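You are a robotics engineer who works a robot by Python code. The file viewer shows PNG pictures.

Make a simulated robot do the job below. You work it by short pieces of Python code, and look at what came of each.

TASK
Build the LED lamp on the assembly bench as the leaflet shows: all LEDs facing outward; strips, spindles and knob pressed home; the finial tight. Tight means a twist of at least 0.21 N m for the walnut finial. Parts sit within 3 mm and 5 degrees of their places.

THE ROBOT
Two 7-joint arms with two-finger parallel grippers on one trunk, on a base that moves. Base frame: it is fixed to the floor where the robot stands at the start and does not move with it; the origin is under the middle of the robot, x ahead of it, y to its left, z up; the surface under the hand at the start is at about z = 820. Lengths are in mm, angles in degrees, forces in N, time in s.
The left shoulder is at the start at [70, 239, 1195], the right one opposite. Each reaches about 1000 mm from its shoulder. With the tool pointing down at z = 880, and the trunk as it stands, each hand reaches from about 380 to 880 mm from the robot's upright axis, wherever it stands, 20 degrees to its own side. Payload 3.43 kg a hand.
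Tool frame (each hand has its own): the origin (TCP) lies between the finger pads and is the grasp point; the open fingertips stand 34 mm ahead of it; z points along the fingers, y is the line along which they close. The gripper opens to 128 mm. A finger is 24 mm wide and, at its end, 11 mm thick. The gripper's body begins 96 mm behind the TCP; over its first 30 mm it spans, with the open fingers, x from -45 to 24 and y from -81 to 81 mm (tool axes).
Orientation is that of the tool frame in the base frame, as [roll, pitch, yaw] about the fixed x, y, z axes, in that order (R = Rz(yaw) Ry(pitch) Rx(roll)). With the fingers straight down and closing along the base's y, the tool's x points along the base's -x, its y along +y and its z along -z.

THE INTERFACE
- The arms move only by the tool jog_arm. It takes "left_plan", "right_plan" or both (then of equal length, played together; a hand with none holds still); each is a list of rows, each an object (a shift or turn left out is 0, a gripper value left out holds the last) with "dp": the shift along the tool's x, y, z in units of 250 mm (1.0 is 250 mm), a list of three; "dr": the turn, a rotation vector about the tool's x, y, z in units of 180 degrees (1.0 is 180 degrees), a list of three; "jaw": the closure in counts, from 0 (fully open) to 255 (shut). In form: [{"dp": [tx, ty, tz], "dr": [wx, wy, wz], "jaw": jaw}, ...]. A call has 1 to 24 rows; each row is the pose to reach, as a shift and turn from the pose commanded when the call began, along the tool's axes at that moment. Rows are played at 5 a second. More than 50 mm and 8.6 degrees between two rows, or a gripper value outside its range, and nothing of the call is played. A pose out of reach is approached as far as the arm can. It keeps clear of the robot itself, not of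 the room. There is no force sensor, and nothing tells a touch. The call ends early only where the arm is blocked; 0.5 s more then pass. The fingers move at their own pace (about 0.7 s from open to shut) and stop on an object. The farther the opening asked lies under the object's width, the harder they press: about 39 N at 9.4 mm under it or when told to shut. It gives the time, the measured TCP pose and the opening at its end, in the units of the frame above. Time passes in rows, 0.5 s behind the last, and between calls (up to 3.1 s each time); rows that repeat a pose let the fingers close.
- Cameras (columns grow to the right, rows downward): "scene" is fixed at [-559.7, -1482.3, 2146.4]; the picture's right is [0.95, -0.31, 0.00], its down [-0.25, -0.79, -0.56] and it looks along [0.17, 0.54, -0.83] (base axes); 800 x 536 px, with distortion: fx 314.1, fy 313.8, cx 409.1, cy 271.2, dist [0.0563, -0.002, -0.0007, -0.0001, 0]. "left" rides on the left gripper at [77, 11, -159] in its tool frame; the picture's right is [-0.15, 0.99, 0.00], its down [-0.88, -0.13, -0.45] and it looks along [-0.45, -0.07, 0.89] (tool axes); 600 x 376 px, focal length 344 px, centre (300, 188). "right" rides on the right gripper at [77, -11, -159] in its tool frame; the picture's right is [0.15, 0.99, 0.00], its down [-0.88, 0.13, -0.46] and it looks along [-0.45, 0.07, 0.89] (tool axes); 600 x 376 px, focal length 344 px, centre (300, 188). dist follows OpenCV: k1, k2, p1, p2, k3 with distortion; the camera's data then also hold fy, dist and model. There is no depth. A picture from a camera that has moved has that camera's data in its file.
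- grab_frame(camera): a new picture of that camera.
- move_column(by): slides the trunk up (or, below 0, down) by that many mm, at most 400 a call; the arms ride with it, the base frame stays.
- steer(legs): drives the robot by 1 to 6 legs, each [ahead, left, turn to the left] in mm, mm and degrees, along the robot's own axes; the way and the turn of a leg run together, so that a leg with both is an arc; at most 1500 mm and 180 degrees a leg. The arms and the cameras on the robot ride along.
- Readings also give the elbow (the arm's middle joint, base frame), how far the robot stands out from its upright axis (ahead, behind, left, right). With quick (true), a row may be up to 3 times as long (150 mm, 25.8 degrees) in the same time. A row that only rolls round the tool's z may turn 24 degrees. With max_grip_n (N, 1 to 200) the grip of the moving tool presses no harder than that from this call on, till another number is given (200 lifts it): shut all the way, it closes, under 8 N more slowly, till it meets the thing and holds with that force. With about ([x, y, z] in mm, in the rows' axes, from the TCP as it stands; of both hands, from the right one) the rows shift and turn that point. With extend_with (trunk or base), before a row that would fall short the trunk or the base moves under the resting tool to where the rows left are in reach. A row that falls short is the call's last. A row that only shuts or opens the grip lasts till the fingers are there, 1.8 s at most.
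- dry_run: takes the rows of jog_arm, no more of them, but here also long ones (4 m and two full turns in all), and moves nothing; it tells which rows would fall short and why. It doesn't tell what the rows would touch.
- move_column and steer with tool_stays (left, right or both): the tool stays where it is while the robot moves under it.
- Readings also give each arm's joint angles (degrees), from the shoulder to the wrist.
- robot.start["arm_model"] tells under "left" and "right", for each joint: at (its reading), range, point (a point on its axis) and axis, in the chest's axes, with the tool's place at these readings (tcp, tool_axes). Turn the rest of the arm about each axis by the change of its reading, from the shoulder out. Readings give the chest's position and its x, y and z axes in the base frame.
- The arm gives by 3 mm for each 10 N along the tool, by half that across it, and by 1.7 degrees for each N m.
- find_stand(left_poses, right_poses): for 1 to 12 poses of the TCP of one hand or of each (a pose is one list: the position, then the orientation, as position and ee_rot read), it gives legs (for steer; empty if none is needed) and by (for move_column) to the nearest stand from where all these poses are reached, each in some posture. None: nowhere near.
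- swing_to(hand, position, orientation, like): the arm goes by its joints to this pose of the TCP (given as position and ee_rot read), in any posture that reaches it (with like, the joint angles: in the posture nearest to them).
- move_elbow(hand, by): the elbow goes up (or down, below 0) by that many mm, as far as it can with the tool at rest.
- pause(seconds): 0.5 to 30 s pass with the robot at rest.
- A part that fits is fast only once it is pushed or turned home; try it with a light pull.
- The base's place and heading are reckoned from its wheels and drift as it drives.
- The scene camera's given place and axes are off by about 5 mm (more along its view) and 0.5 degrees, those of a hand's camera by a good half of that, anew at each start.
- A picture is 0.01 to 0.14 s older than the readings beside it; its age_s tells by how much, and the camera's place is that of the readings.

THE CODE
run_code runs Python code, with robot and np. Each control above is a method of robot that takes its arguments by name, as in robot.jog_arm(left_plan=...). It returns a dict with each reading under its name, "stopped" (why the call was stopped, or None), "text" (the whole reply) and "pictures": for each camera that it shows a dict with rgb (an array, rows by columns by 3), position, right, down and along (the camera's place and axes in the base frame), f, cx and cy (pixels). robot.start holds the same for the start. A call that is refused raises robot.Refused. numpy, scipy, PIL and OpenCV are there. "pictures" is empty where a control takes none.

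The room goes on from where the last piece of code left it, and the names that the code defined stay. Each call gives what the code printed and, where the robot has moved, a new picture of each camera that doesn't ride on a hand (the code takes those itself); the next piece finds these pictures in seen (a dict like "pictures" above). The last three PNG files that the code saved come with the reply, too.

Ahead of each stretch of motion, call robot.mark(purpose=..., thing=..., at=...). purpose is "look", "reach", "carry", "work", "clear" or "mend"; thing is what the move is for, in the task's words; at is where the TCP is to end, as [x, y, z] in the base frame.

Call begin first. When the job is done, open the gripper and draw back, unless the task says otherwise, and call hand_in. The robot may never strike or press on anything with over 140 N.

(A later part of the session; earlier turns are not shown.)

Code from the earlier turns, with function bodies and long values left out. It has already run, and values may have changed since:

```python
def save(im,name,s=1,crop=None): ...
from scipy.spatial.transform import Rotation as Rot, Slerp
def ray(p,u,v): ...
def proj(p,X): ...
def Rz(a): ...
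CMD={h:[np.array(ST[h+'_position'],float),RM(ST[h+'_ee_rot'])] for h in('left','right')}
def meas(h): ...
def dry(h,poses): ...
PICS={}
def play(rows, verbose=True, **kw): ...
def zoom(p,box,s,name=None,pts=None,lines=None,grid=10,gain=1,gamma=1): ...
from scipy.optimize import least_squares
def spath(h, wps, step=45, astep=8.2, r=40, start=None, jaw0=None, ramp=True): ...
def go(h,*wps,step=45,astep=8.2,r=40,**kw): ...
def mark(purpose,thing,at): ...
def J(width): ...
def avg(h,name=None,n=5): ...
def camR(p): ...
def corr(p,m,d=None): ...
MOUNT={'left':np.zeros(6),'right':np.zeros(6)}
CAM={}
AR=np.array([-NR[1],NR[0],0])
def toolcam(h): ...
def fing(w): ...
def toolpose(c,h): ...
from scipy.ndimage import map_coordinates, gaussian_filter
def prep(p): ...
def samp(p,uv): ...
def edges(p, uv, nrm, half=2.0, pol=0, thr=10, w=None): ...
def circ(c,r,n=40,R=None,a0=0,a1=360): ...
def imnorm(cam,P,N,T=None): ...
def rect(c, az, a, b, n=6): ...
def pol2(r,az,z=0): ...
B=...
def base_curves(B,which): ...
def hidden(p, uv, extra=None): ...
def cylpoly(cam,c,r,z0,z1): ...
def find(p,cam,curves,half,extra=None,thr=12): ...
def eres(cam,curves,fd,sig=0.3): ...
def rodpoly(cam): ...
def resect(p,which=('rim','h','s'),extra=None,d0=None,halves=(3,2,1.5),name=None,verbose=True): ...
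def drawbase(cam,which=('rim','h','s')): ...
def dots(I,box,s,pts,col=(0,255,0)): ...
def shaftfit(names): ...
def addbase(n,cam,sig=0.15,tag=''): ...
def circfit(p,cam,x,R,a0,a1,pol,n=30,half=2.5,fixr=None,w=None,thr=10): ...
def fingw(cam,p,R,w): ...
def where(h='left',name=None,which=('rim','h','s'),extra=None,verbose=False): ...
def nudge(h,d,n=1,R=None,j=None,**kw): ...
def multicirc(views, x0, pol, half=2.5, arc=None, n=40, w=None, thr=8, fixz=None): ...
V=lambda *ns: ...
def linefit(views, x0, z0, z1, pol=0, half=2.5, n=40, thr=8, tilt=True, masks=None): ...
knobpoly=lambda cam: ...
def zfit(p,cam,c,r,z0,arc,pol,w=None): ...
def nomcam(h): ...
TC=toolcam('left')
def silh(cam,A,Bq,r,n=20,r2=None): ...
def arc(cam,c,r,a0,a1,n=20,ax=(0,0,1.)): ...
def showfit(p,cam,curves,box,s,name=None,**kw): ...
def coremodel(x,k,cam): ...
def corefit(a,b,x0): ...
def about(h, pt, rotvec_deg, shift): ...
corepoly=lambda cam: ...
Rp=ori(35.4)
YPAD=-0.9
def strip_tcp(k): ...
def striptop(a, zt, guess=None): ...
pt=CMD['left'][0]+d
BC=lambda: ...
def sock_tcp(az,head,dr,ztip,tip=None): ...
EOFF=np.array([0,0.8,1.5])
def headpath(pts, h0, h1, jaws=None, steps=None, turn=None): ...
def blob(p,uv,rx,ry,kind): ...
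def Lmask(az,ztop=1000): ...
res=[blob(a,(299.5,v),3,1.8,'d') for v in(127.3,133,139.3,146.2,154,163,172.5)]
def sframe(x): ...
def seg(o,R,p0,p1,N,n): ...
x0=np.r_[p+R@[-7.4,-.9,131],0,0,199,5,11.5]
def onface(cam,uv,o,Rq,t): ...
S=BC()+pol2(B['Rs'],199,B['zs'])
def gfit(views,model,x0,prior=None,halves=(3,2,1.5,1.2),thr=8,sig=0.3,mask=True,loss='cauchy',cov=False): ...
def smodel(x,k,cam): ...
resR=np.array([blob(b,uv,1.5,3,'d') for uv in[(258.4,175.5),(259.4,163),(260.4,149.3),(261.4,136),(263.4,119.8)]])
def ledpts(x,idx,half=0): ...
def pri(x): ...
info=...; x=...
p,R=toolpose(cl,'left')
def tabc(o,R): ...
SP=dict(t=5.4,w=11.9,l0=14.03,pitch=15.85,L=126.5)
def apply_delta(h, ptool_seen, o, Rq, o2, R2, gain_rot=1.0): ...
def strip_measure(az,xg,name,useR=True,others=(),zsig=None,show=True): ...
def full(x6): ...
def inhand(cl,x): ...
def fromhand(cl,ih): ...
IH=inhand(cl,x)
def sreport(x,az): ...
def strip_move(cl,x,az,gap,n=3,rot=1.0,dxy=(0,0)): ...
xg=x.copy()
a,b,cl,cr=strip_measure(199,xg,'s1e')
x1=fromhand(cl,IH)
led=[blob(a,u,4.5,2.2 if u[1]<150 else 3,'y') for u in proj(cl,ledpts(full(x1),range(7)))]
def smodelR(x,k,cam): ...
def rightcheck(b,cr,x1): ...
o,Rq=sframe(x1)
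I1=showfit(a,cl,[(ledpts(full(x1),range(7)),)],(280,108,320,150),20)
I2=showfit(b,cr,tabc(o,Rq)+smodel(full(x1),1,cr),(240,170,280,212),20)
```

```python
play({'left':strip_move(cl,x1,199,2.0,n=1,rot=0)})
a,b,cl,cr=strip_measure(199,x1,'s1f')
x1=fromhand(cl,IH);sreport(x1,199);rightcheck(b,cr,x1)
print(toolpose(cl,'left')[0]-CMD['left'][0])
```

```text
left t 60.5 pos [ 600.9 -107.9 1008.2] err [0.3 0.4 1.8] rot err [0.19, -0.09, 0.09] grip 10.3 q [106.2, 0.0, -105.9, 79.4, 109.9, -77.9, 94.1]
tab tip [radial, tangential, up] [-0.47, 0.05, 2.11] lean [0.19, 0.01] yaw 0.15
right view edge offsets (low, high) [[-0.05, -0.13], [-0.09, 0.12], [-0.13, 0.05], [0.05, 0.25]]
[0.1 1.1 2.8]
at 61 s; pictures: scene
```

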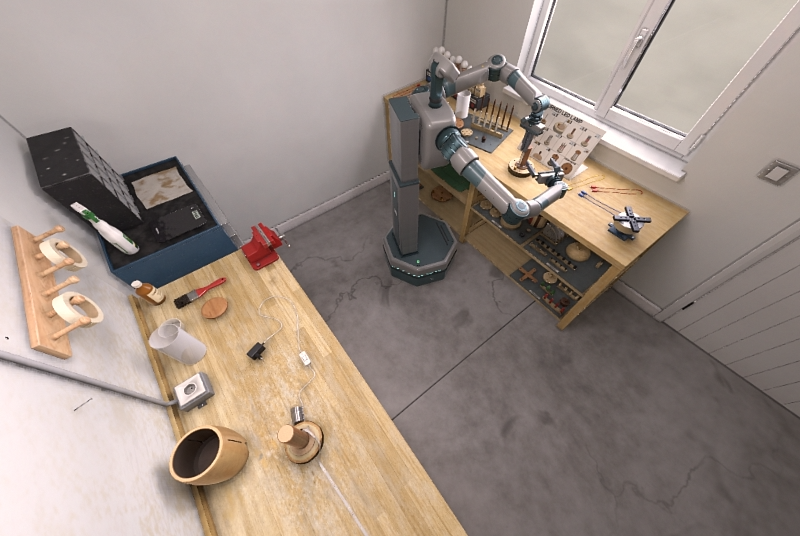

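```python
mark('work','LED strip 1',CMD['left'][0]+[0,0,-10])
p0,R=CMD['left'];d=pol2(0.5,199)
play({'left':[(p0+d+[0,0,-0.5],R,255),(p0+d+[0,0,-3],R,255),(p0+d+[0,0,-6],R,255)]})
a,b,cl,cr=strip_measure(199,x1,'s1g')
x1=fromhand(cl,IH);sreport(x1,199);rightcheck(b,cr,x1)
print(toolpose(cl,'left')[0]-CMD['left'][0])
led2=[blob(a,u,4.5,2.2 if u[1]<150 else 3,'y') for u in led];print((np.array(led2)-led).round(2).tolist())
o,Rq=sframe(x1)
I1=showfit(a,cl,[(ledpts(full(x1),range(7)),)],(280,108,320,150),20);I2=showfit(b,cr,tabc(o,Rq)+smodel(full(x1),1,cr),(240,170,280,212),20)
save(np.hstack([np.array(I1),np.array(I2)]),'a.png')
```

```text
left t 61.8 pos [ 598.6 -109.  1001.2] err [-1.5 -0.5  0.8] rot err [0.19, -0.41, 0.29] grip 10.3 q [105.9, -0.1, -106.2, 80.0, 109.2, -77.3, 94.7]
tab tip [radial, tangential, up] [0.08, -0.01, -4.13] lean [0.44, 0.04] yaw 0.18
right view edge offsets (low, high) [[-0.13, -0.12], [0.05, 0.17], [-0.03, -0.24], [0.15, 0.02]]
[-0.5  0.9  2.6]
[[0.01, 0.12], [0.01, 0.0], [0.01, -0.01], [0.01, -0.0], [-0.0, 0.01], [0.06, -0.04], [0.05, -0.01]]
at 62 s; pictures: scene, a.png
```

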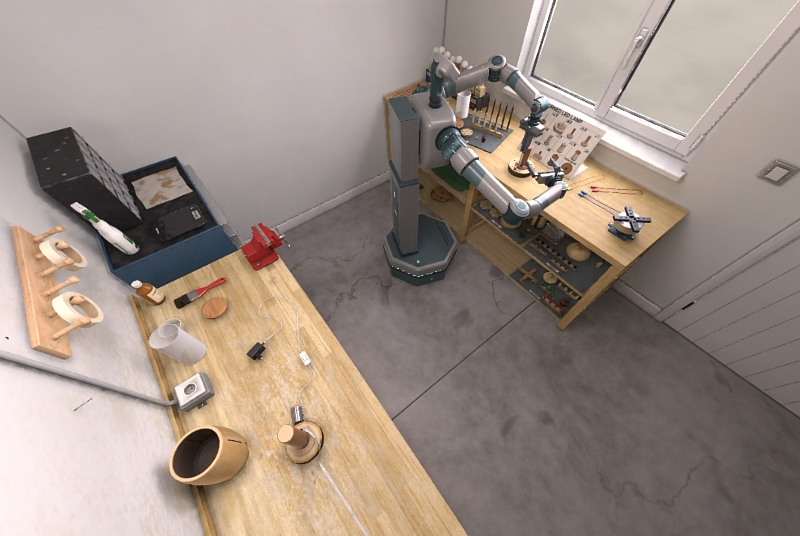

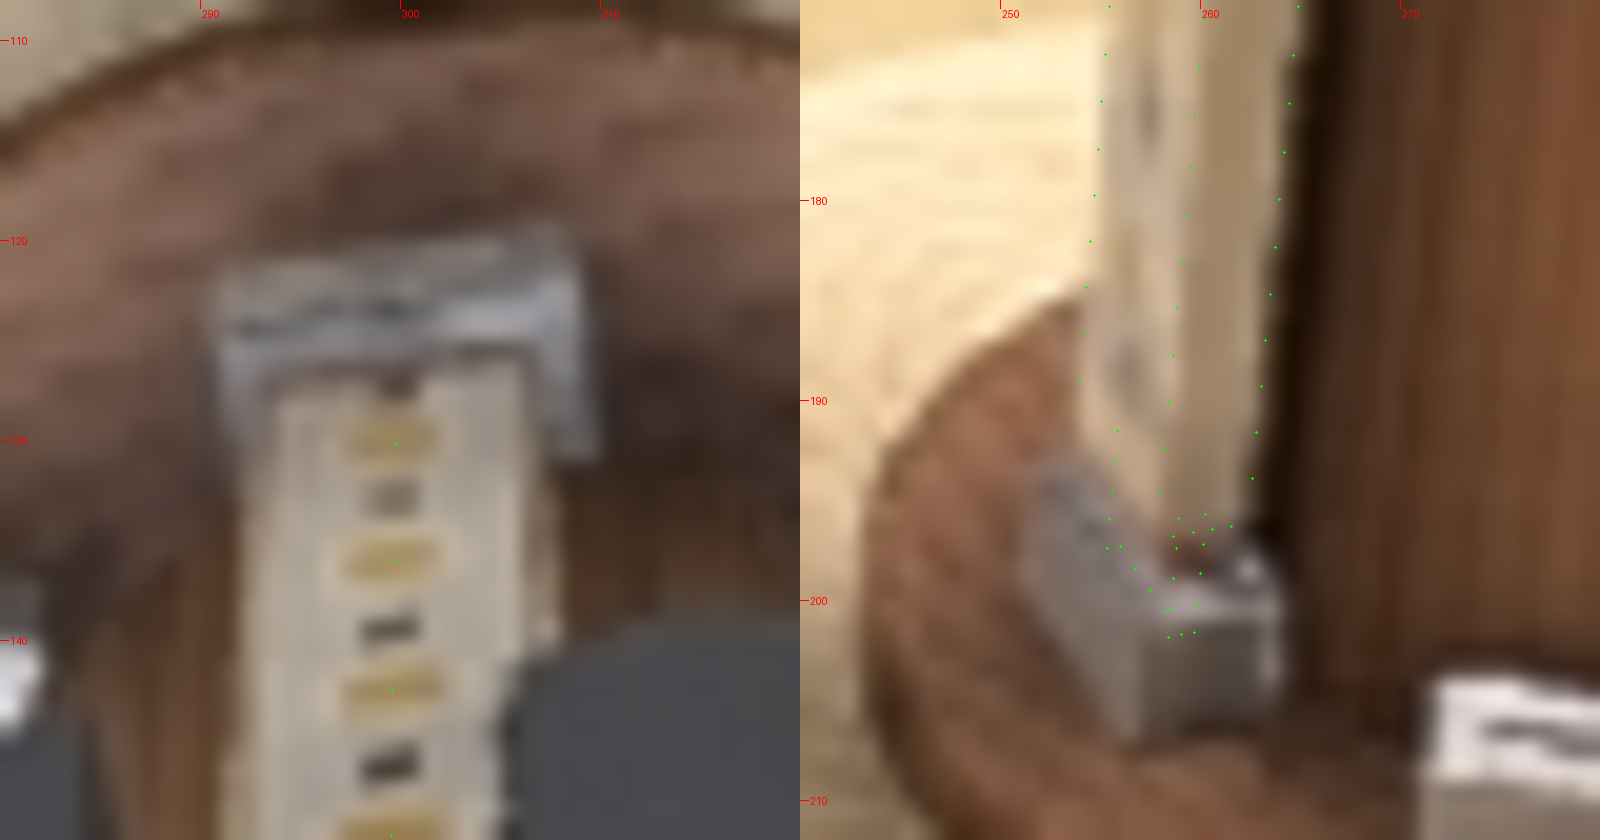

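```python
o,Rq=sframe(x1)
p,R=apply_delta('left',toolpose(cl,'left')[0],o-8*Rq[:,2],Rq,o-8*Rq[:,2],Rz(199),0.6)
play({'left':[(p+[0,0,-z],R,255) for z in(3,6,9)]})
def strip_state(az,name,useR=True,others=()):
    global a,b,cl,cr,x1
    a,b,cl,cr=strip_measure(az,x1,name,useR,others)
    x1=fromhand(cl,IH);e=sreport(x1,az)
    if useR: rightcheck(b,cr,x1)
    led2=[blob(a,u,4.5,2.2 if u[1]<150 else 3,'y') for u in led];sl=np.array(led2)-led
    print('seen-cmd',(toolpose(cl,'left')[0]-CMD['left'][0]).round(1).tolist(),'slip px',sl[1:3].mean(0).round(2).tolist(),sl[-2:].mean(0).round(2).tolist())
    return e
strip_state(199,'s1h')
o,Rq=sframe(x1)
I1=showfit(a,cl,[(ledpts(full(x1),range(7)),)],(280,108,320,150),20);I2=showfit(b,cr,smodel(full(x1),1,cr),(240,170,280,212),20)
save(np.hstack([np.array(I1),np.array(I2)]),'a.png')
```

```text
left t 62.7 pos [ 599.3 -108.6  998.3] err [-1.4 -0.4  6.9] rot err [0.2, -0.37, 0.0] grip 11.0 q [105.3, -0.1, -106.1, 79.5, 109.0, -77.3, 94.1]
tab tip [radial, tangential, up] [-0.15, -0.01, -7.79] lean [0.16, 0.04] yaw -0.07
right view edge offsets (low, high) [[0.03, -0.19], [-0.03, 0.17], [-0.13, -0.14], [0.02, -0.4]]
seen-cmd [-0.3, 1.0, 7.9] slip px [0.07, -0.0] [0.06, -0.04]
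at 63 s; pictures: scene, a.png
```

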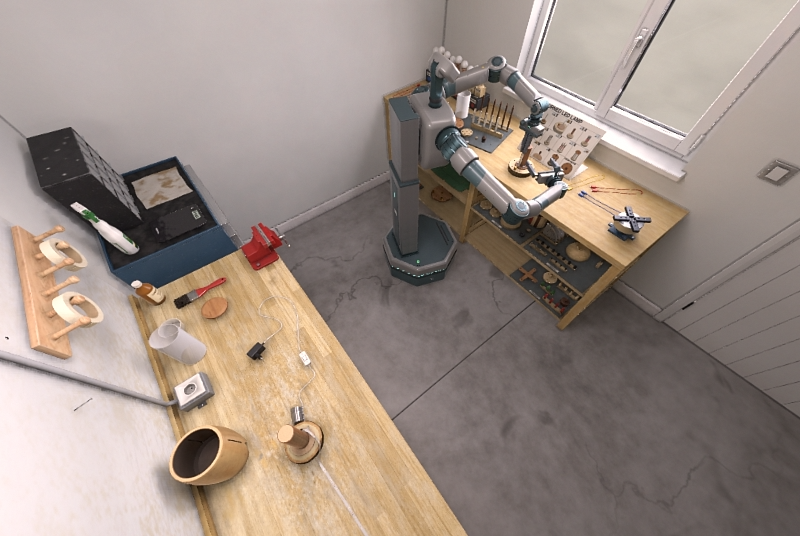

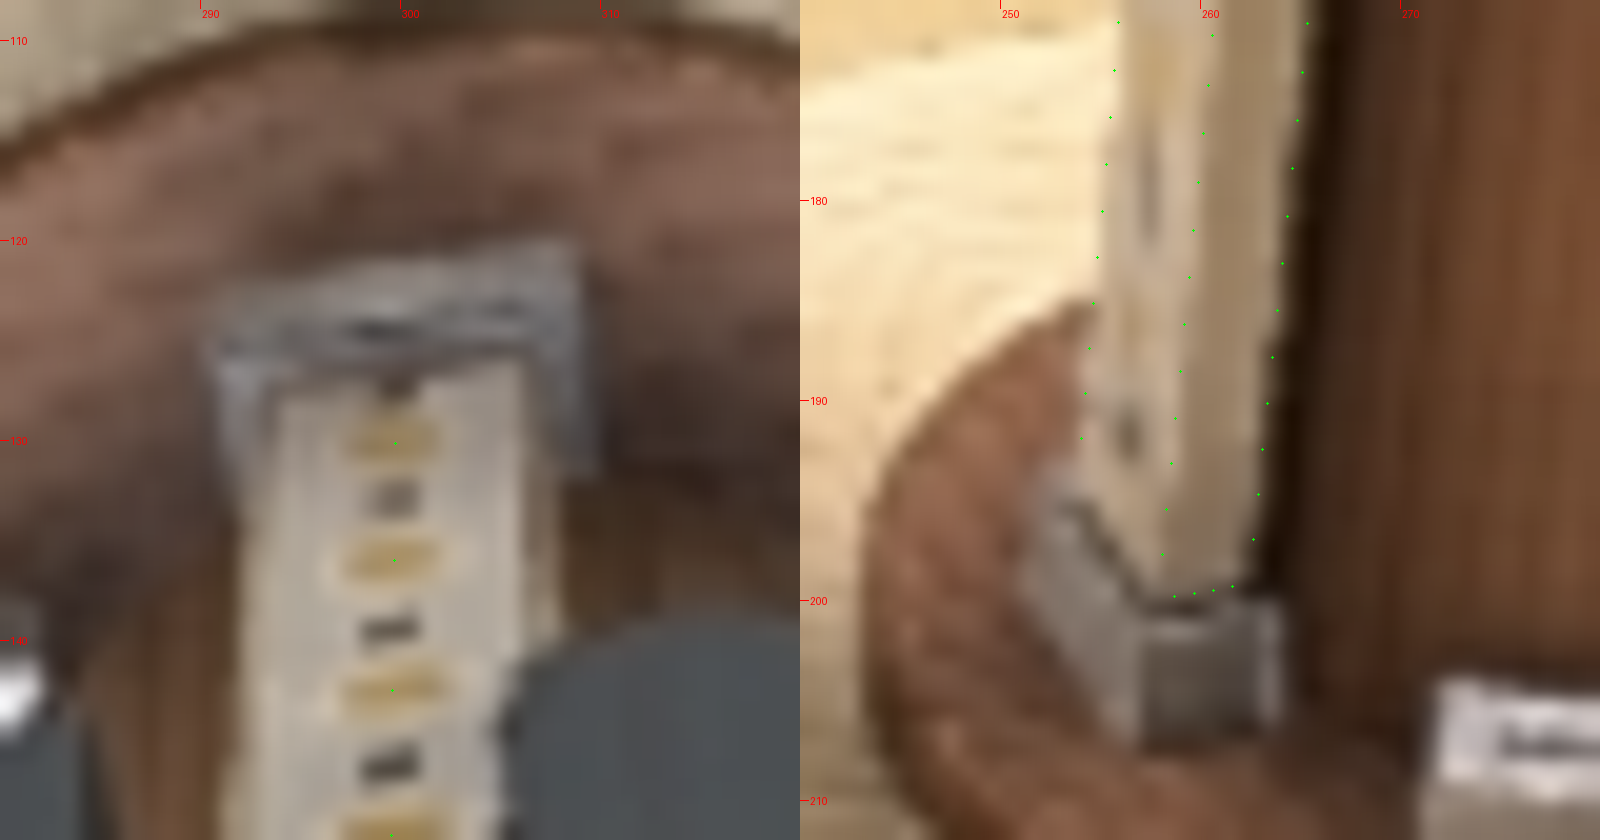

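```python
p0,R=CMD['left'];p0=p0.copy()
play({'left':[(p0+[0,0,-3],R,255),(p0+[0,0,-3],R,255),(p0+[0,0,3],R,255),(p0+[0,0,7.5],R,255)]})
strip_state(199,'s1i')
```

```text
left t 63.7 pos [ 599.8 -108.7  998.4] err [-0.9 -0.5 -0.5] rot err [0.17, -0.27, -0.2] grip 11.0 q [105.6, -0.2, -106.8, 79.4, 109.7, -76.9, 93.7]
tab tip [radial, tangential, up] [-0.07, 0.1, -7.82] lean [0.14, 0.06] yaw -0.28
right view edge offsets (low, high) [[-0.14, -0.19], [0.04, 0.3], [-0.19, -0.41], [None, 1.47]]
seen-cmd [-0.2, 0.8, 0.4] slip px [0.11, -0.02] [0.05, -0.06]
at 64 s; pictures: scene
```

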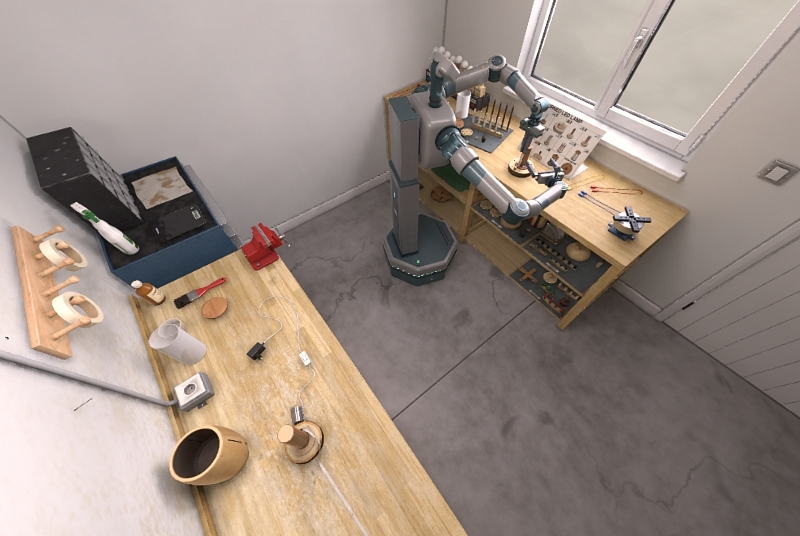

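```python
nudge('left',[0,0,2.0],1)
strip_state(199,'s1j')
print(CAM['eRs1j']['position']-CAM['eRs1i']['position'], meas('left')[0])
I=np.hstack([np.array(zoom(PICS[n],(200,150,350,280),5)) for n in('Rs1i','Rs1j')]);save(I,'a.png')
```

```text
left t 64.2 pos [ 600.3 -108.1  999.6] err [-0.4  0.1 -1.3] rot err [0.13, 0.14, -0.1] grip 11.0 q [105.6, -0.1, -106.6, 79.5, 109.8, -76.9, 93.6]
tab tip [radial, tangential, up] [-0.08, 0.1, -7.61] lean [-0.27, 0.09] yaw -0.3
right view edge offsets (low, high) [[0.11, 0.16], [-0.12, -0.29], [-0.1, 0.19], [None, None]]
seen-cmd [0.8, 1.1, -1.4] slip px [0.13, -0.03] [0.02, -0.06]
[0.3 0.2 0.1] [ 600.3 -108.1  999.6]
at 64 s; pictures: scene, a.png
```

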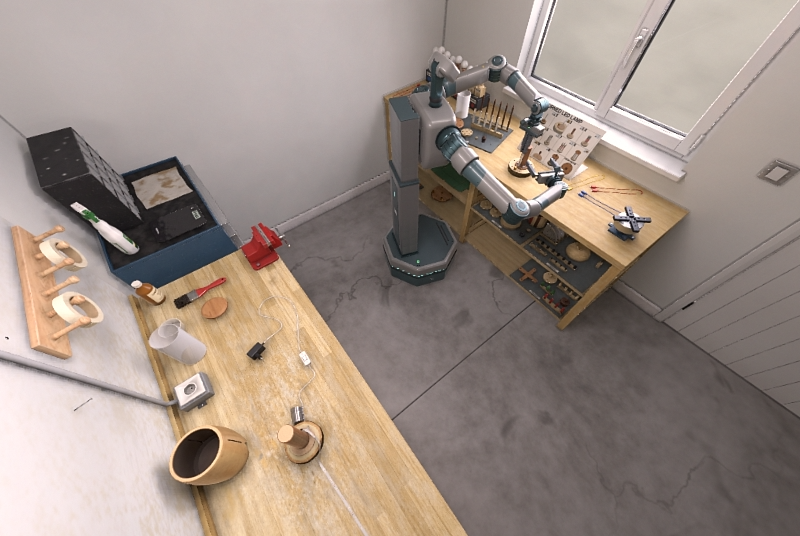

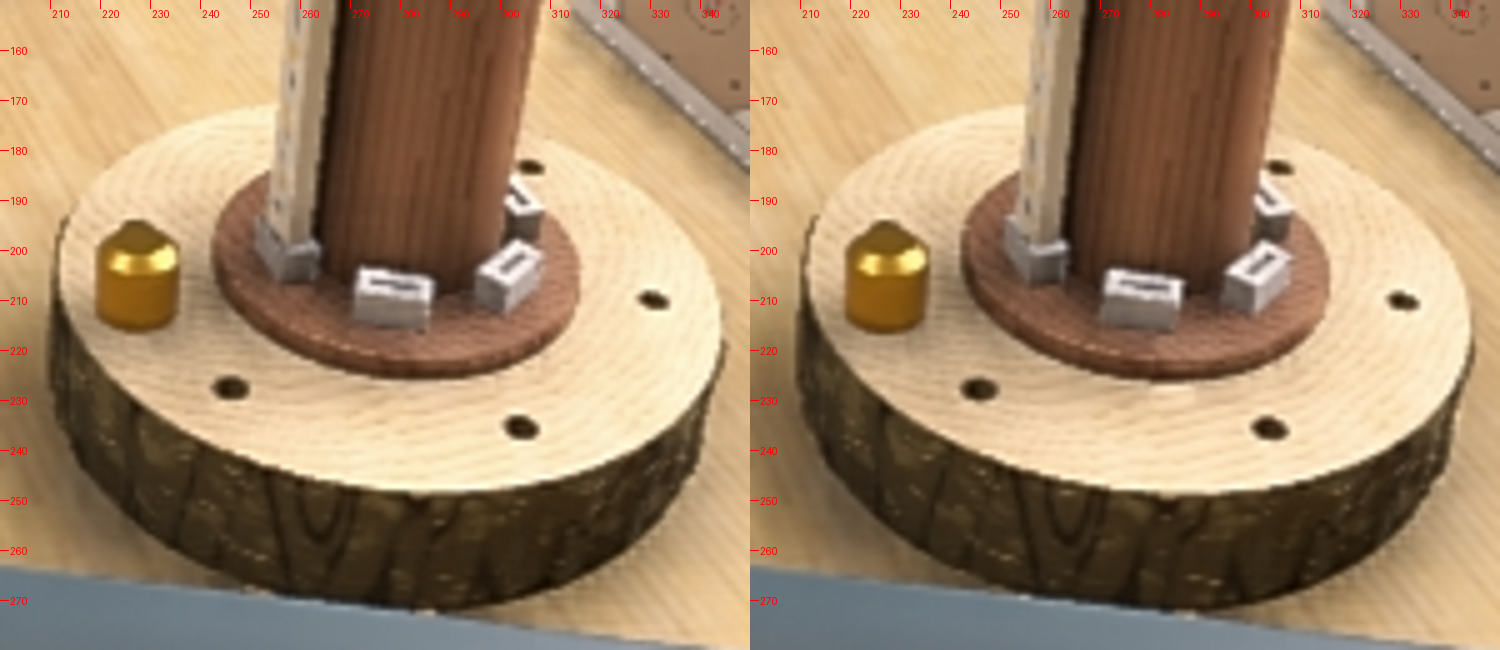

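```python
IH1=IH
def zest(a,cmd): return np.mean([cmd[2],a['tcp'][2],toolpose(corr(a,MOUNT['left']),'left')[0][2]])
Z1=zest(PICS['Ls1c'],pt);print(Z1,zest(PICS['Ls1b'],pt),IH1[0],IH1[1].round(3).tolist())
XOFF=5.5
def release_strip(az,head,k,press=None):
    p0,R=CMD['left'];p0=p0.copy()
    mark('clear','LED strip %d'%(k-1),p0+pol2(25,az,50))
    rows=(press or [])
    play({'left':rows+[(rows[-1][0] if rows else p0,R,J(22))]*2},verbose=False)
def route(az,head,back=False):
    # way round the lamp between the rack side (azimuth ~90) and the socket's azimuth
    if az<=100 or az>290: a_=az if az<=100 else az-360;lst=np.arange(40,a_+15,-40)
    else: lst=np.arange(150,az-15,40)
    pts=[BC()+pol2(78,x,1046) for x in lst]
    return pts[::-1] if back else pts
def to_strip(k,az,head):
    p0=CMD['left'][0].copy();ph=strip_tcp(k)+[0,0,42]
    mark('reach','LED strip %d'%k,strip_tcp(k))
    pts=[p0+pol2(6,az,36),BC()+pol2(66,az,1046)]+route(az,head,True)+[ph+[0,0,22]-AR*25,ph]
    n=len(pts)
    go('left',*headpath(pts,head,35.4,jaws=[J(24)]*n,steps=[25]+[45]*(n-2)+[25],turn=[0]+[0.3]+[1]*(n-3)+[0]),r=25)
def pick_strip(k):
    global ZP,IH,led
    a=avg('left','Ls%da'%k,3);X,uv,stt=striptop(a,47,[-7,YPAD,47]);print('top in tool',X,uv,stt)
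    assert abs(X[0]+XOFF)<4 and abs(X[1]-YPAD)<4
    pt=CMD['left'][0]+Rp@np.array([X[0]+XOFF,X[1]-YPAD,42])
    rows=spath('left',[(pt,Rp,J(21),22)])
    play({'left':rows+[(pt,Rp,J(21)),(pt,Rp,255)]})
    b=avg('left','Ls%dc'%k,4);ZP=IH1[0][2]+zest(b,pt)-Z1;return a,b
def inhand_fit(a,zp,zsig=0.5,first=0,x0=None):
    def fr(y):
        R=Rot.from_rotvec(np.radians([y[4],y[3],0])).as_matrix()@np.diag([1,-1,-1.]);return np.array(y[:3]),R
    def lp(y,idx,half=0):
        o,R=fr(y);return o+np.array([[SP['t']/2+0.2,0,SP['l0']+(i-half*.5)*SP['pitch']] for i in idx])@R.T
    top=striptop(a,zp-SP['L'],[-XOFF-1,YPAD,zp-SP['L']])
    y=np.array([top[0][0]-1,YPAD,zp,0,0]) if x0 is None else x0
    # coarse: scan the lower end's x for the best match of the yellow pattern
    F=a['rgb'].astype(float);G=((F[:,:,0]+F[:,:,1])/2-F[:,:,2])/(F.mean(2)+20);best=None
    for dx in np.arange(-5,5.1,0.25):
        for dt in np.arange(-1,1.1,0.5):
            yy=np.array([top[0][0]+dt+dx,YPAD,zp,np.degrees(dx/SP['L']),0]);u=proj(TC,lp(yy,range(first,7)));u2=proj(TC,lp(yy,range(first+1,7),1))
            sc_=map_coordinates(G,[u[:,1]-.5,u[:,0]-.5],order=1).mean()-map_coordinates(G,[u2[:,1]-.5,u2[:,0]-.5],order=1).mean()
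            if best is None or sc_>best[0]: best=(sc_,yy)
    y=best[1];idx=range(first,7);idr=range(max(first+1,2),7)
    L=np.array([blob(a,u,4.5,2.2 if u[1]<150 else 3,'y') for u in proj(TC,lp(y,idx))]);Rr=np.array([blob(a,u,3,1.8,'d') for u in proj(TC,lp(y,idr,1))])
    def f(y): 
        o,R=fr(y);return np.r_[((proj(TC,lp(y,idx))-L)/.12).ravel(),((proj(TC,lp(y,idr,1))-Rr-[0,0.2])/.15).ravel(),(proj(TC,o+125.9*R[:,2])-top[1])/.4,(y[2]-zp)/zsig]
    s=least_squares(f,y,loss='cauchy');o,R=fr(s.x)
    print('in hand',s.x.round(2).tolist(),'top',(o+126*R[:,2]).round(2).tolist(),'max res',np.abs(s.fun).max().round(1),'prior z',round(zp,2))
    return (o,R),list(L)
print(inhand_fit(PICS['Ls1d'],IH1[0][2])[0][1].round(3).tolist());inhand_fit(PICS['Ls1d'],IH1[0][2]+1,zsig=5);inhand_fit(PICS['Ls1c'],IH1[0][2],first=1)
p0,R=CMD['left'];p0=p0.copy()
release_strip(199,19,2,press=[(p0+[0,0,-4],R,255),(p0+[0,0,-9],R,255),(p0+[0,0,-3.5],R,255)])
to_strip(2,199,19)
a=avg('left',None,2);b=avg('right','Rs1k',3);save(b,'b.png',2);zoom(a,(240,60,360,200),6,'a.png')
```

```text
966.0289775042696 965.6941490097297 [-11.1  -0.8 131.6] [[1.0, -0.0, 0.015], [-0.0, -1.0, -0.002], [0.015, 0.002, -1.0]]
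in hand [-11.03, -0.95, 131.6, -0.85, -0.02] top [-9.17, -1.0, 5.62] max res 5.1 prior z 131.57
[[1.0, -0.0, 0.015], [0.0, -1.0, -0.0], [0.015, 0.0, -1.0]]
in hand [-11.57, -1.03, 133.64, -0.64, -0.06] top [-10.17, -1.15, 7.65] max res 5.0 prior z 132.57
in hand [-11.23, -1.17, 131.58, -0.97, 0.11] top [-9.09, -0.92, 5.6] max res 5.3 prior z 131.57
left t 68.7 pos [ 628.8  276.3 1008.2] err [-2.1  0.2  1. ] rot err [0.12, -0.16, -0.2] grip 24.3 q [111.5, 42.8, -114.7, 97.4, 104.3, -78.6, 85.0]
at 69 s; pictures: scene, b.png, a.png
```

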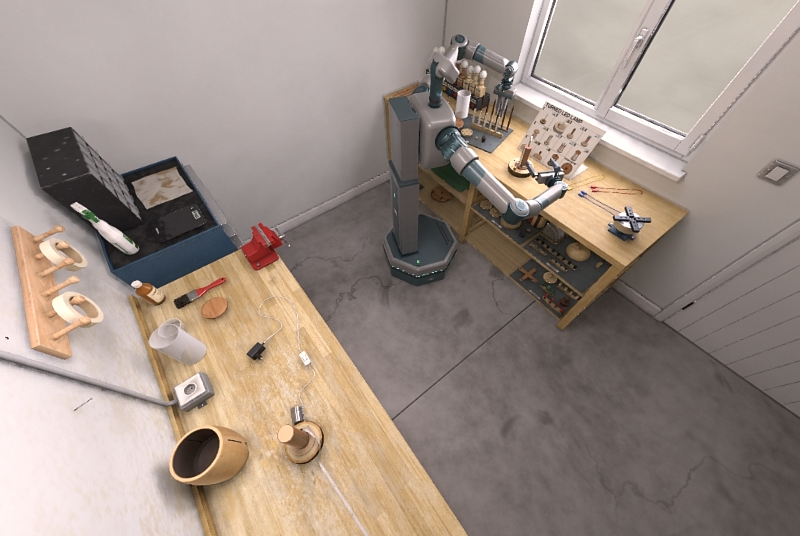

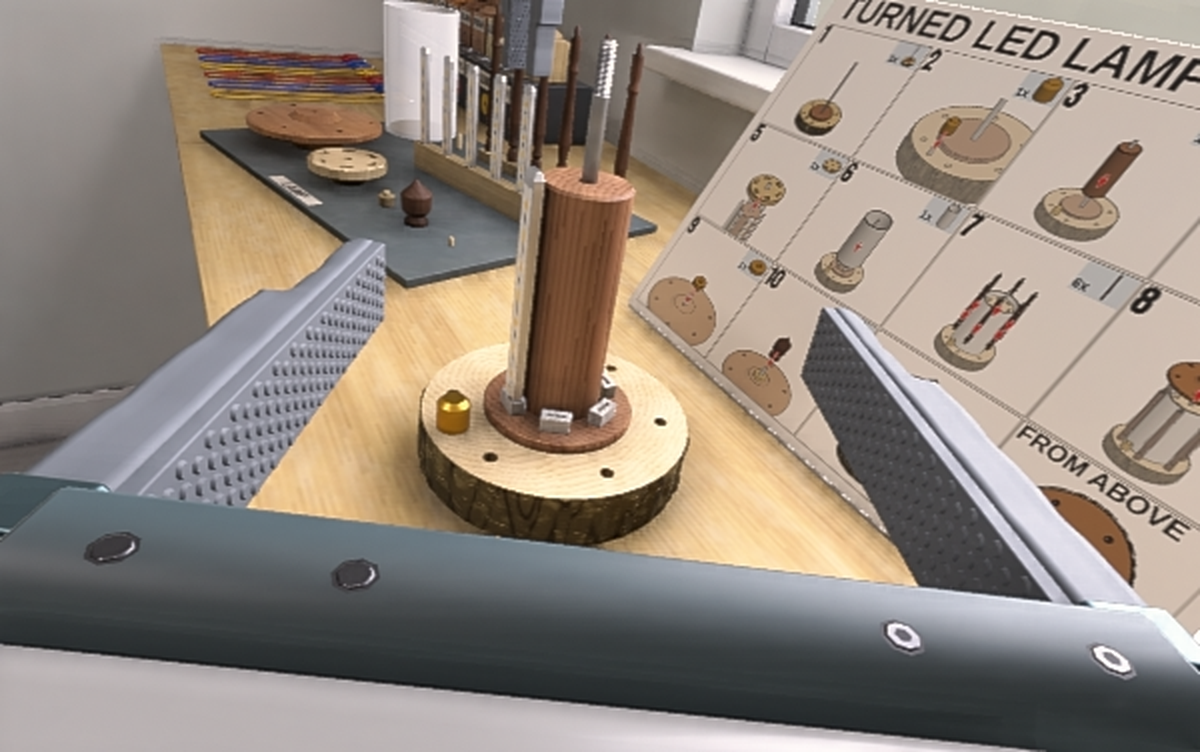

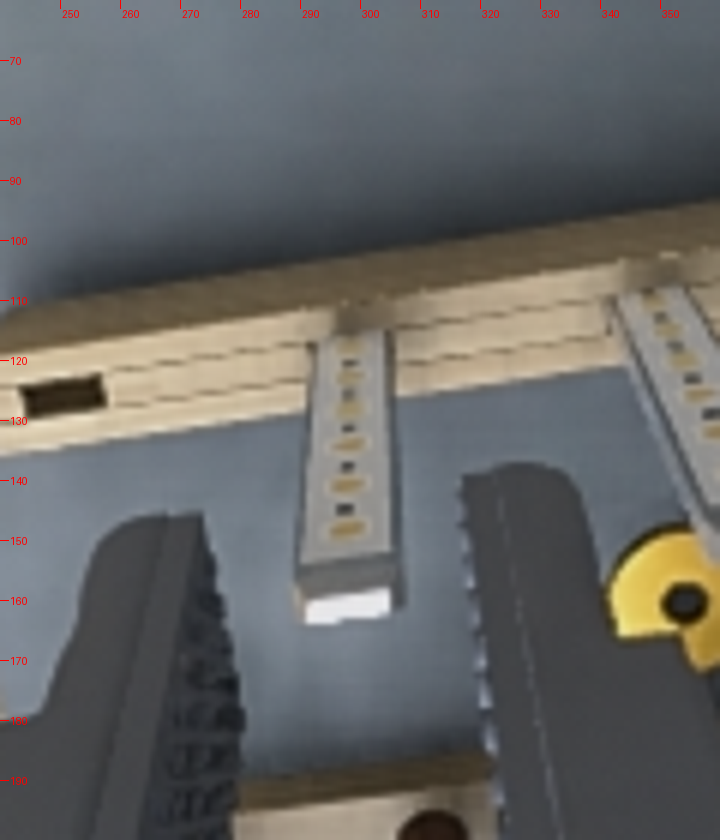

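```python
refs=[CAM[n] for n in('eRb2','eRk6','eRk7','eRc1','eRs1d','eRs1e','eRs1f','eRs1g')]
RREF=dict(refs[0]);RREF['position']=np.mean([c['position'] for c in refs],0);Rm=Rot.from_matrix([camR(c) for c in refs]).mean().as_matrix();RREF.update(right=Rm[:,0],down=Rm[:,1],along=Rm[:,2])
print(np.std([c['position'] for c in refs],0).round(2))
DONE=[199];YAW0=B['yaw']
def AZ(az): return az+B['yaw']-YAW0
def lampmask(c): return [cylpoly(c,BC()+pol2(63.5,B['yaw']),10,852,873),cylpoly(c,BC(),24.5,862,990)]+[cylpoly(c,BC()+pol2(B['Rs'],AZ(z_)),7.5,866,995) for z_ in DONE]
knobpoly=lambda c:[cylpoly(c,BC()+pol2(63.5,B['yaw']),10,852,873)]
def update_base(b,cam=None,which=('rim','h','s'),extra=None):
    cam=cam or RREF;x=np.array([B['x'],B['y'],B['yaw']]);x0=x.copy()
    for half in(4,3,2,1.5):
        cvf=lambda x:base_curves(dict(B,x=x[0],y=x[1],yaw=x[2]),which if half<2.6 else [w for w in which if w[0] in 'rh'])
        fd=find(b,cam,cvf(x),half,(extra or lampmask)(cam))
        s=least_squares(lambda x:eres(cam,cvf(x),fd,0.4),x,loss='cauchy');x=s.x
    B.update(x=x[0],y=x[1],yaw=x[2]);print('base',x.round(2).tolist(),'moved',(x-x0).round(2).tolist(),'med',(np.median(np.abs(s.fun))*.4).round(2))
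def resect(p,which=('rim','h','s'),extra=None,d0=None,halves=(3.5,2.7,2,1.5),name=None,verbose=True):
    m=MOUNT[p['hand']];d=np.zeros(6) if d0 is None else d0;cv=base_curves(B,which)
    for half in halves:
        cam=corr(p,m,d);ex=[rodpoly(cam)]+((extra(cam) if callable(extra) else extra) or [])
        fd=find(p,cam,cv if half<2.6 else [c if c[0][0] in 'rh' else (c[0],c[1][:0],c[2][:0],c[3]) for c in cv],half,ex)
        s=least_squares(lambda d:np.r_[eres(corr(p,m,d),cv,fd,0.4),d/np.array([2,2,1.2,.1,.1,.25])],d,loss='cauchy');d=s.x
    cam=corr(p,m,d);r=eres(cam,cv,fd,1);cam['d']=d;cam['fd']=fd;cam['med']=np.median(np.abs(r));cam['n']=len(r)
    if verbose or cam['med']>0.25: print('resect',p['hand'],d.round(2).tolist(),'n',len(r),'med',cam['med'].round(2))
    if name: CAM[name]=cam
    return cam
update_base(PICS['Rs1k'])
a,b=pick_strip(2)
IH,led=inhand_fit(b,ZP,first=1)
I=np.hstack([np.array(zoom(a,(255,100,345,220),7)),np.array(zoom(b,(255,100,345,220),7))]);save(I,'a.png')
```

```text
[0.2 0.6 0.3]
base [635.93, -96.66, 199.03] moved [-1.2, -1.04, 0.02] med 0.13
top in tool [-6.2 -1.8 47. ] (np.float64(298.1008064516129), np.float64(161.2229262672811)) [ 4  5 14  6 60]
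left t 70.1 pos [630.4 275.1 965.9] err [-1.6 -0.7  0.7] rot err [0.2, -0.11, -0.2] grip 10.7 q [107.6, 42.9, -115.3, 97.9, 100.9, -75.4, 86.0]
in hand [-8.04, -1.47, 131.46, -0.71, 0.22] top [-6.47, -0.99, 5.47] max res 5.6 prior z 131.45
at 70 s; pictures: scene, a.png
```

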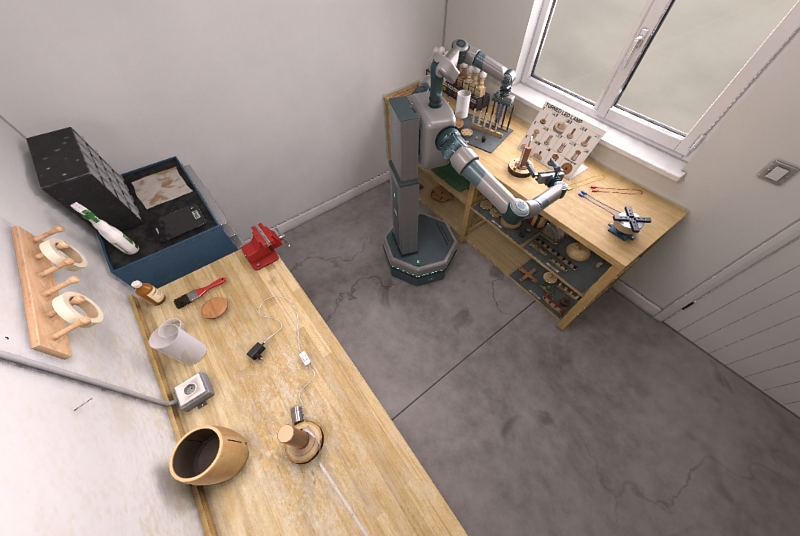

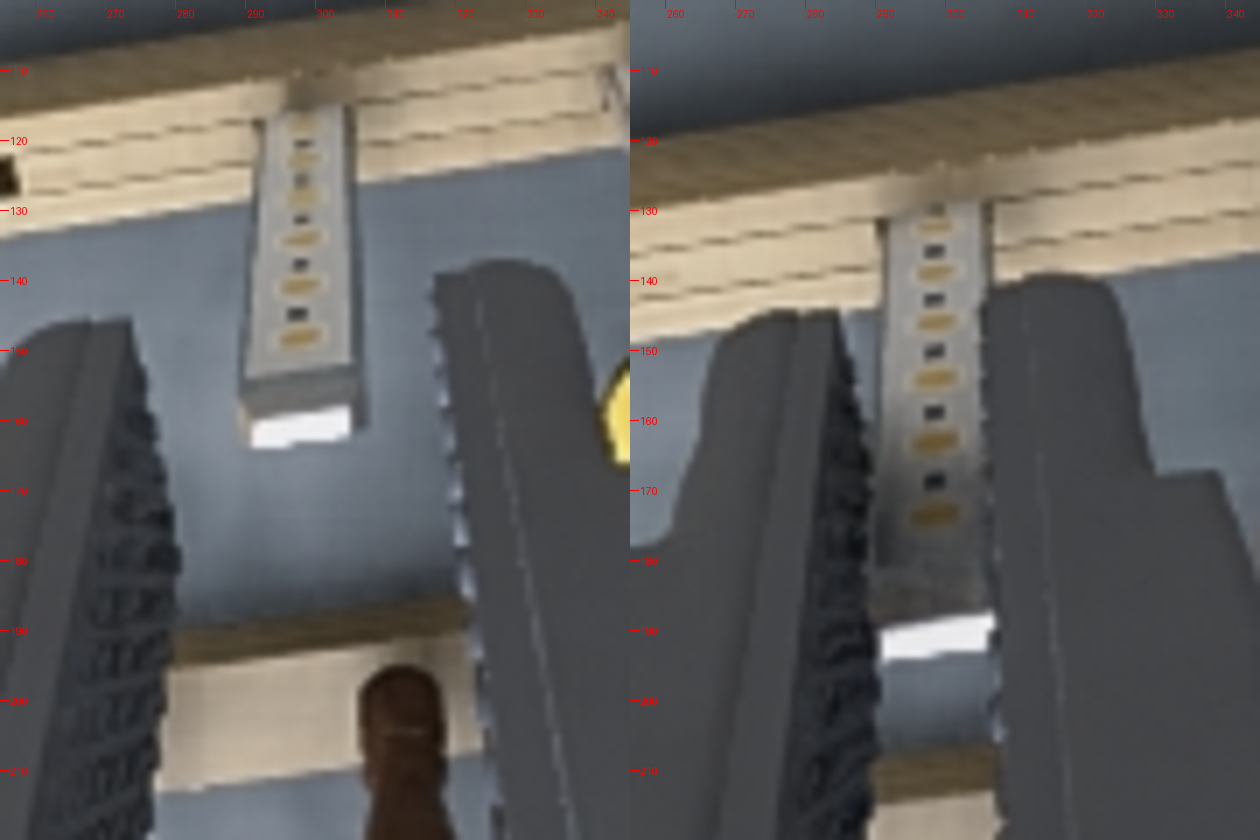

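```python
XOFF=6.5
def strip_pose(az,dr,gap):
    R=Rz(AZ(az))@IH[1].T;return BC()+pol2(B['Rs']+dr,AZ(az),B['zs']+gap)-R@(IH[0]-8*IH[1][:,2])-EOFF,R
EOFF=np.array([-0.2,0.5,1.8])
def carry_strip(k,az,head,gap=5.5,dr=1.5):
    global x1
    p0=CMD['left'][0].copy();p1,R1=strip_pose(az,dr,gap)
    mark('carry','LED strip %d'%k,strip_pose(az,0,-8)[0])
    pts=[p0+[0,0,45],p0+[0,0,81]]+route(az,head)+[BC()+pol2(66,az,1035),p1+pol2(5,az,8)];n=len(pts)
    w=headpath(pts,35.4,head,steps=[18,35]+[45]*(n-3)+[25],turn=[0,0]+[1]*(n-3)+[0]);w[-1]=(w[-1][0],R1,None,25);w.append((p1,R1,None,12))
    rows=spath('left',w,r=25)
    t=dry('left',[(p,R) for p,R,j in rows[::max(1,int(np.ceil(len(rows)/22)))]]+[(p1-[0,0,20],R1)]);print(t)
    assert 'every row is in reach' in t
    play({'left':rows})
    x1=np.r_[BC()+pol2(B['Rs']+dr,AZ(az),B['zs']+gap+8),0,0,AZ(az)]
def strip_look(az,name,refit=False):
    global a,b,cl,cr,x1,IH,led
    a,b,cl,cr=strip_measure(az,x1,name,True,[AZ(z_) for z_ in DONE])
    if refit: IH,led=inhand_fit(a,ZP)
    x1=fromhand(cl,IH);e=sreport(x1,AZ(az))
    sl=np.array([blob(a,u,4.5,2.2 if u[1]<150 else 3,'y') for u in led])-led
    print('seen-cmd',(toolpose(cl,'left')[0]-CMD['left'][0]).round(1).tolist(),'slip px',sl[1:3].mean(0).round(2).tolist(),sl[-2:].mean(0).round(2).tolist(),'fit',cl['n'],cl['med'].round(2),cr['n'],cr['med'].round(2))
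    return e
def boxedges(x,n=12):
    o,R=sframe(x);t,w=SP['t']/2,SP['w']/2
    return [seg(o,R,(s1*t,s2*w,0),(s1*t,s2*w,90),(1,0,0),n) for s1 in(-1,1) for s2 in(-1,1)]+[seg(o,R,(t,-w,0),(t,w,0),(1,0,0),6),seg(o,R,(-t,-w,0),(-t,w,0),(1,0,0),3)]
def strip_show(name='a.png'):
    o,Rq=sframe(x1);u=proj(cl,o);v=proj(cr,o)
    bl=[round(u[0])-20,round(u[1])-20,round(u[0])+20,round(u[1])+22];br=[round(v[0])-20,round(v[1])-22,round(v[0])+20,round(v[1])+20]
    S=BC()+pol2(B['Rs'],x1[5],B['zs'])
    I1=showfit(a,cl,[(ledpts(full(x1),range(7)),)],bl,18);I2=showfit(b,cr,boxedges(x1)+[seg(o,Rq,(0,-4.5,-8),(0,4.5,-8),(1,0,0),4)],br,18)
    save(np.hstack([np.array(I1),np.array(I2)]),name)
carry_strip(2,259,79)
strip_look(259,'s2d',True);strip_show()
```

```text
every row is in reach
left t 74.1 pos [ 627.  -132.8 1010.4] err [-1.1  0.6 -0.3] rot err [0.46, 0.2, 0.07] grip 10.7 q [108.7, -5.7, -112.0, 69.6, 116.9, -75.3, 147.1]
in hand [-7.37, -0.92, 131.47, -0.01, -0.12] top [-7.34, -1.19, 5.47] max res 8.7 prior z 131.45
tab tip [radial, tangential, up] [3.12, 0.14, 5.23] lean [-0.35, 0.45] yaw -0.08
seen-cmd [0.5, -1.4, 1.5] slip px [-0.0, -0.0] [0.0, 0.0] fit 162 0.17 165 0.12
at 74 s; pictures: scene, a.png
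```

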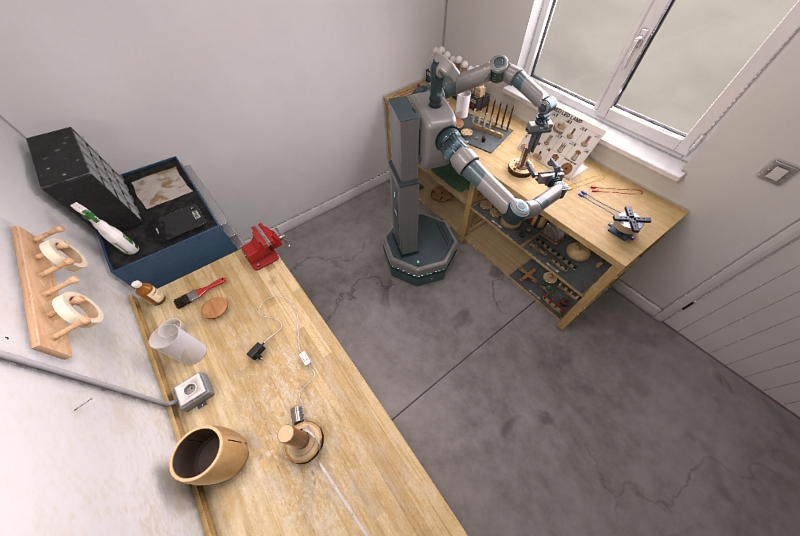

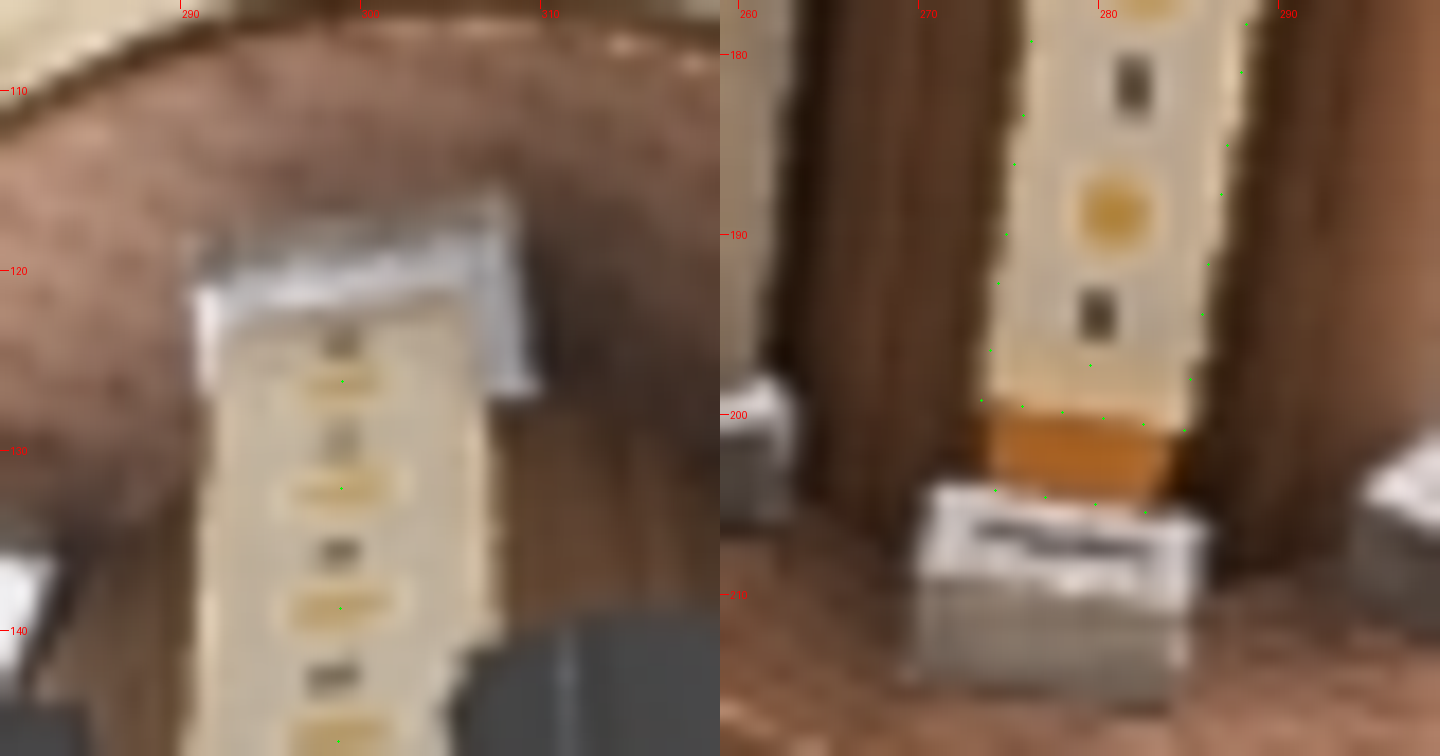

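```python
def marks(x,idx,half=0,h=0.2,l0=None,pitch=None):
    o,R=sframe(x);l0=SP['l0'] if l0 is None else l0;pitch=pitch or SP['pitch']
    return o+np.array([[SP['t']/2+h,0,l0+(i-half*.5)*pitch] for i in idx])@R.T
LL=np.array([blob(a,u,4.5,2.0 if u[1]<150 else 3,'y') for u in proj(cl,marks(x1,range(7)))])
LRs=np.array([blob(a,u,3,1.8,'d') for u in proj(cl,marks(x1,range(2,7),1))])
RL=np.array([blob(b,u,3.5,3.5,'y') for u in proj(cr,marks(x1,range(5)))])
RRs=np.array([blob(b,u,2.5,3,'d') for u in proj(cr,marks(x1,range(6),1))])
def f(y):
    x=np.r_[y[:5],x1[5]];k=dict(l0=SP['l0'],pitch=y[5])
    return np.r_[(proj(cl,marks(x,range(7),**k))-LL).ravel(),(proj(cl,marks(x,range(2,7),1,h=y[6],**k))-LRs).ravel(),(proj(cr,marks(x,range(5),**k))-RL).ravel(),(proj(cr,marks(x,range(6),1,h=y[6],**k))-RRs).ravel()]/.15
s=least_squares(f,np.r_[x1[:5],15.85,0.2],loss='cauchy');print(s.x.round(2).tolist(),x1.round(2).tolist());print((s.fun*.15).reshape(-1,2).round(2).tolist())
xx=np.r_[s.x[:5],x1[5]];ih=inhand(cl,xx);print(ih[0].round(2).tolist(),(ih[0]+126*ih[1][:,2]).round(2).tolist());sreport(xx,AZ(259))
o,Rq=sframe(xx);print('top',onface(cl,striptop(a,5.5)[1],o,Rq,0),striptop(a,5.5),striptop(PICS['Ls2c'],5.5))
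I=np.hstack([np.array(dots(zoom(a,(280,112,320,202),11),(280,112),11,np.r_[LL,LRs])),np.array(dots(zoom(b,(265,120,305,210),11),(265,120),11,np.r_[RL,RRs]))]);save(I,'a.png')
```

```text
[630.0, -128.49, 881.31, 0.43, 0.15, 15.65, -0.2] [629.99, -128.35, 880.64, 0.51, 0.25, 258.94]
[[-0.15, 0.02], [-0.51, 0.05], [0.18, -0.21], [-0.03, -0.09], [-0.11, -0.1], [-0.06, -0.01], [0.02, 0.09], [0.11, 0.04], [0.39, -0.01], [0.18, 0.11], [0.35, -0.0], [0.26, -0.04], [-0.01, -0.38], [0.05, -0.37], [0.1, -0.31], [0.15, -0.24], [0.12, -0.02], [0.0, 0.02], [-0.1, 0.04], [-0.12, 0.09], [-0.06, 0.26], [0.11, 0.43], [0.15, 0.87]]
[-7.22, -0.95, 130.79] [-6.94, -1.09, 4.79]
tab tip [radial, tangential, up] [3.24, 0.18, 5.91] lean [-0.23, 0.39] yaw -0.08
top [  0.    0.  124.2] (array([-6.4, -1. ,  5.5]), (np.float64(299.2308411214953), np.float64(191.0638629283489)), array([ 4,  6, 16,  6, 54], dtype=int32)) (array([-6.4, -1.2,  5.5]), (np.float64(298.96981919332404), np.float64(191.13347241539174)), array([ 4,  6, 16,  6, 72], dtype=int32))
at 74 s; pictures: a.png
```

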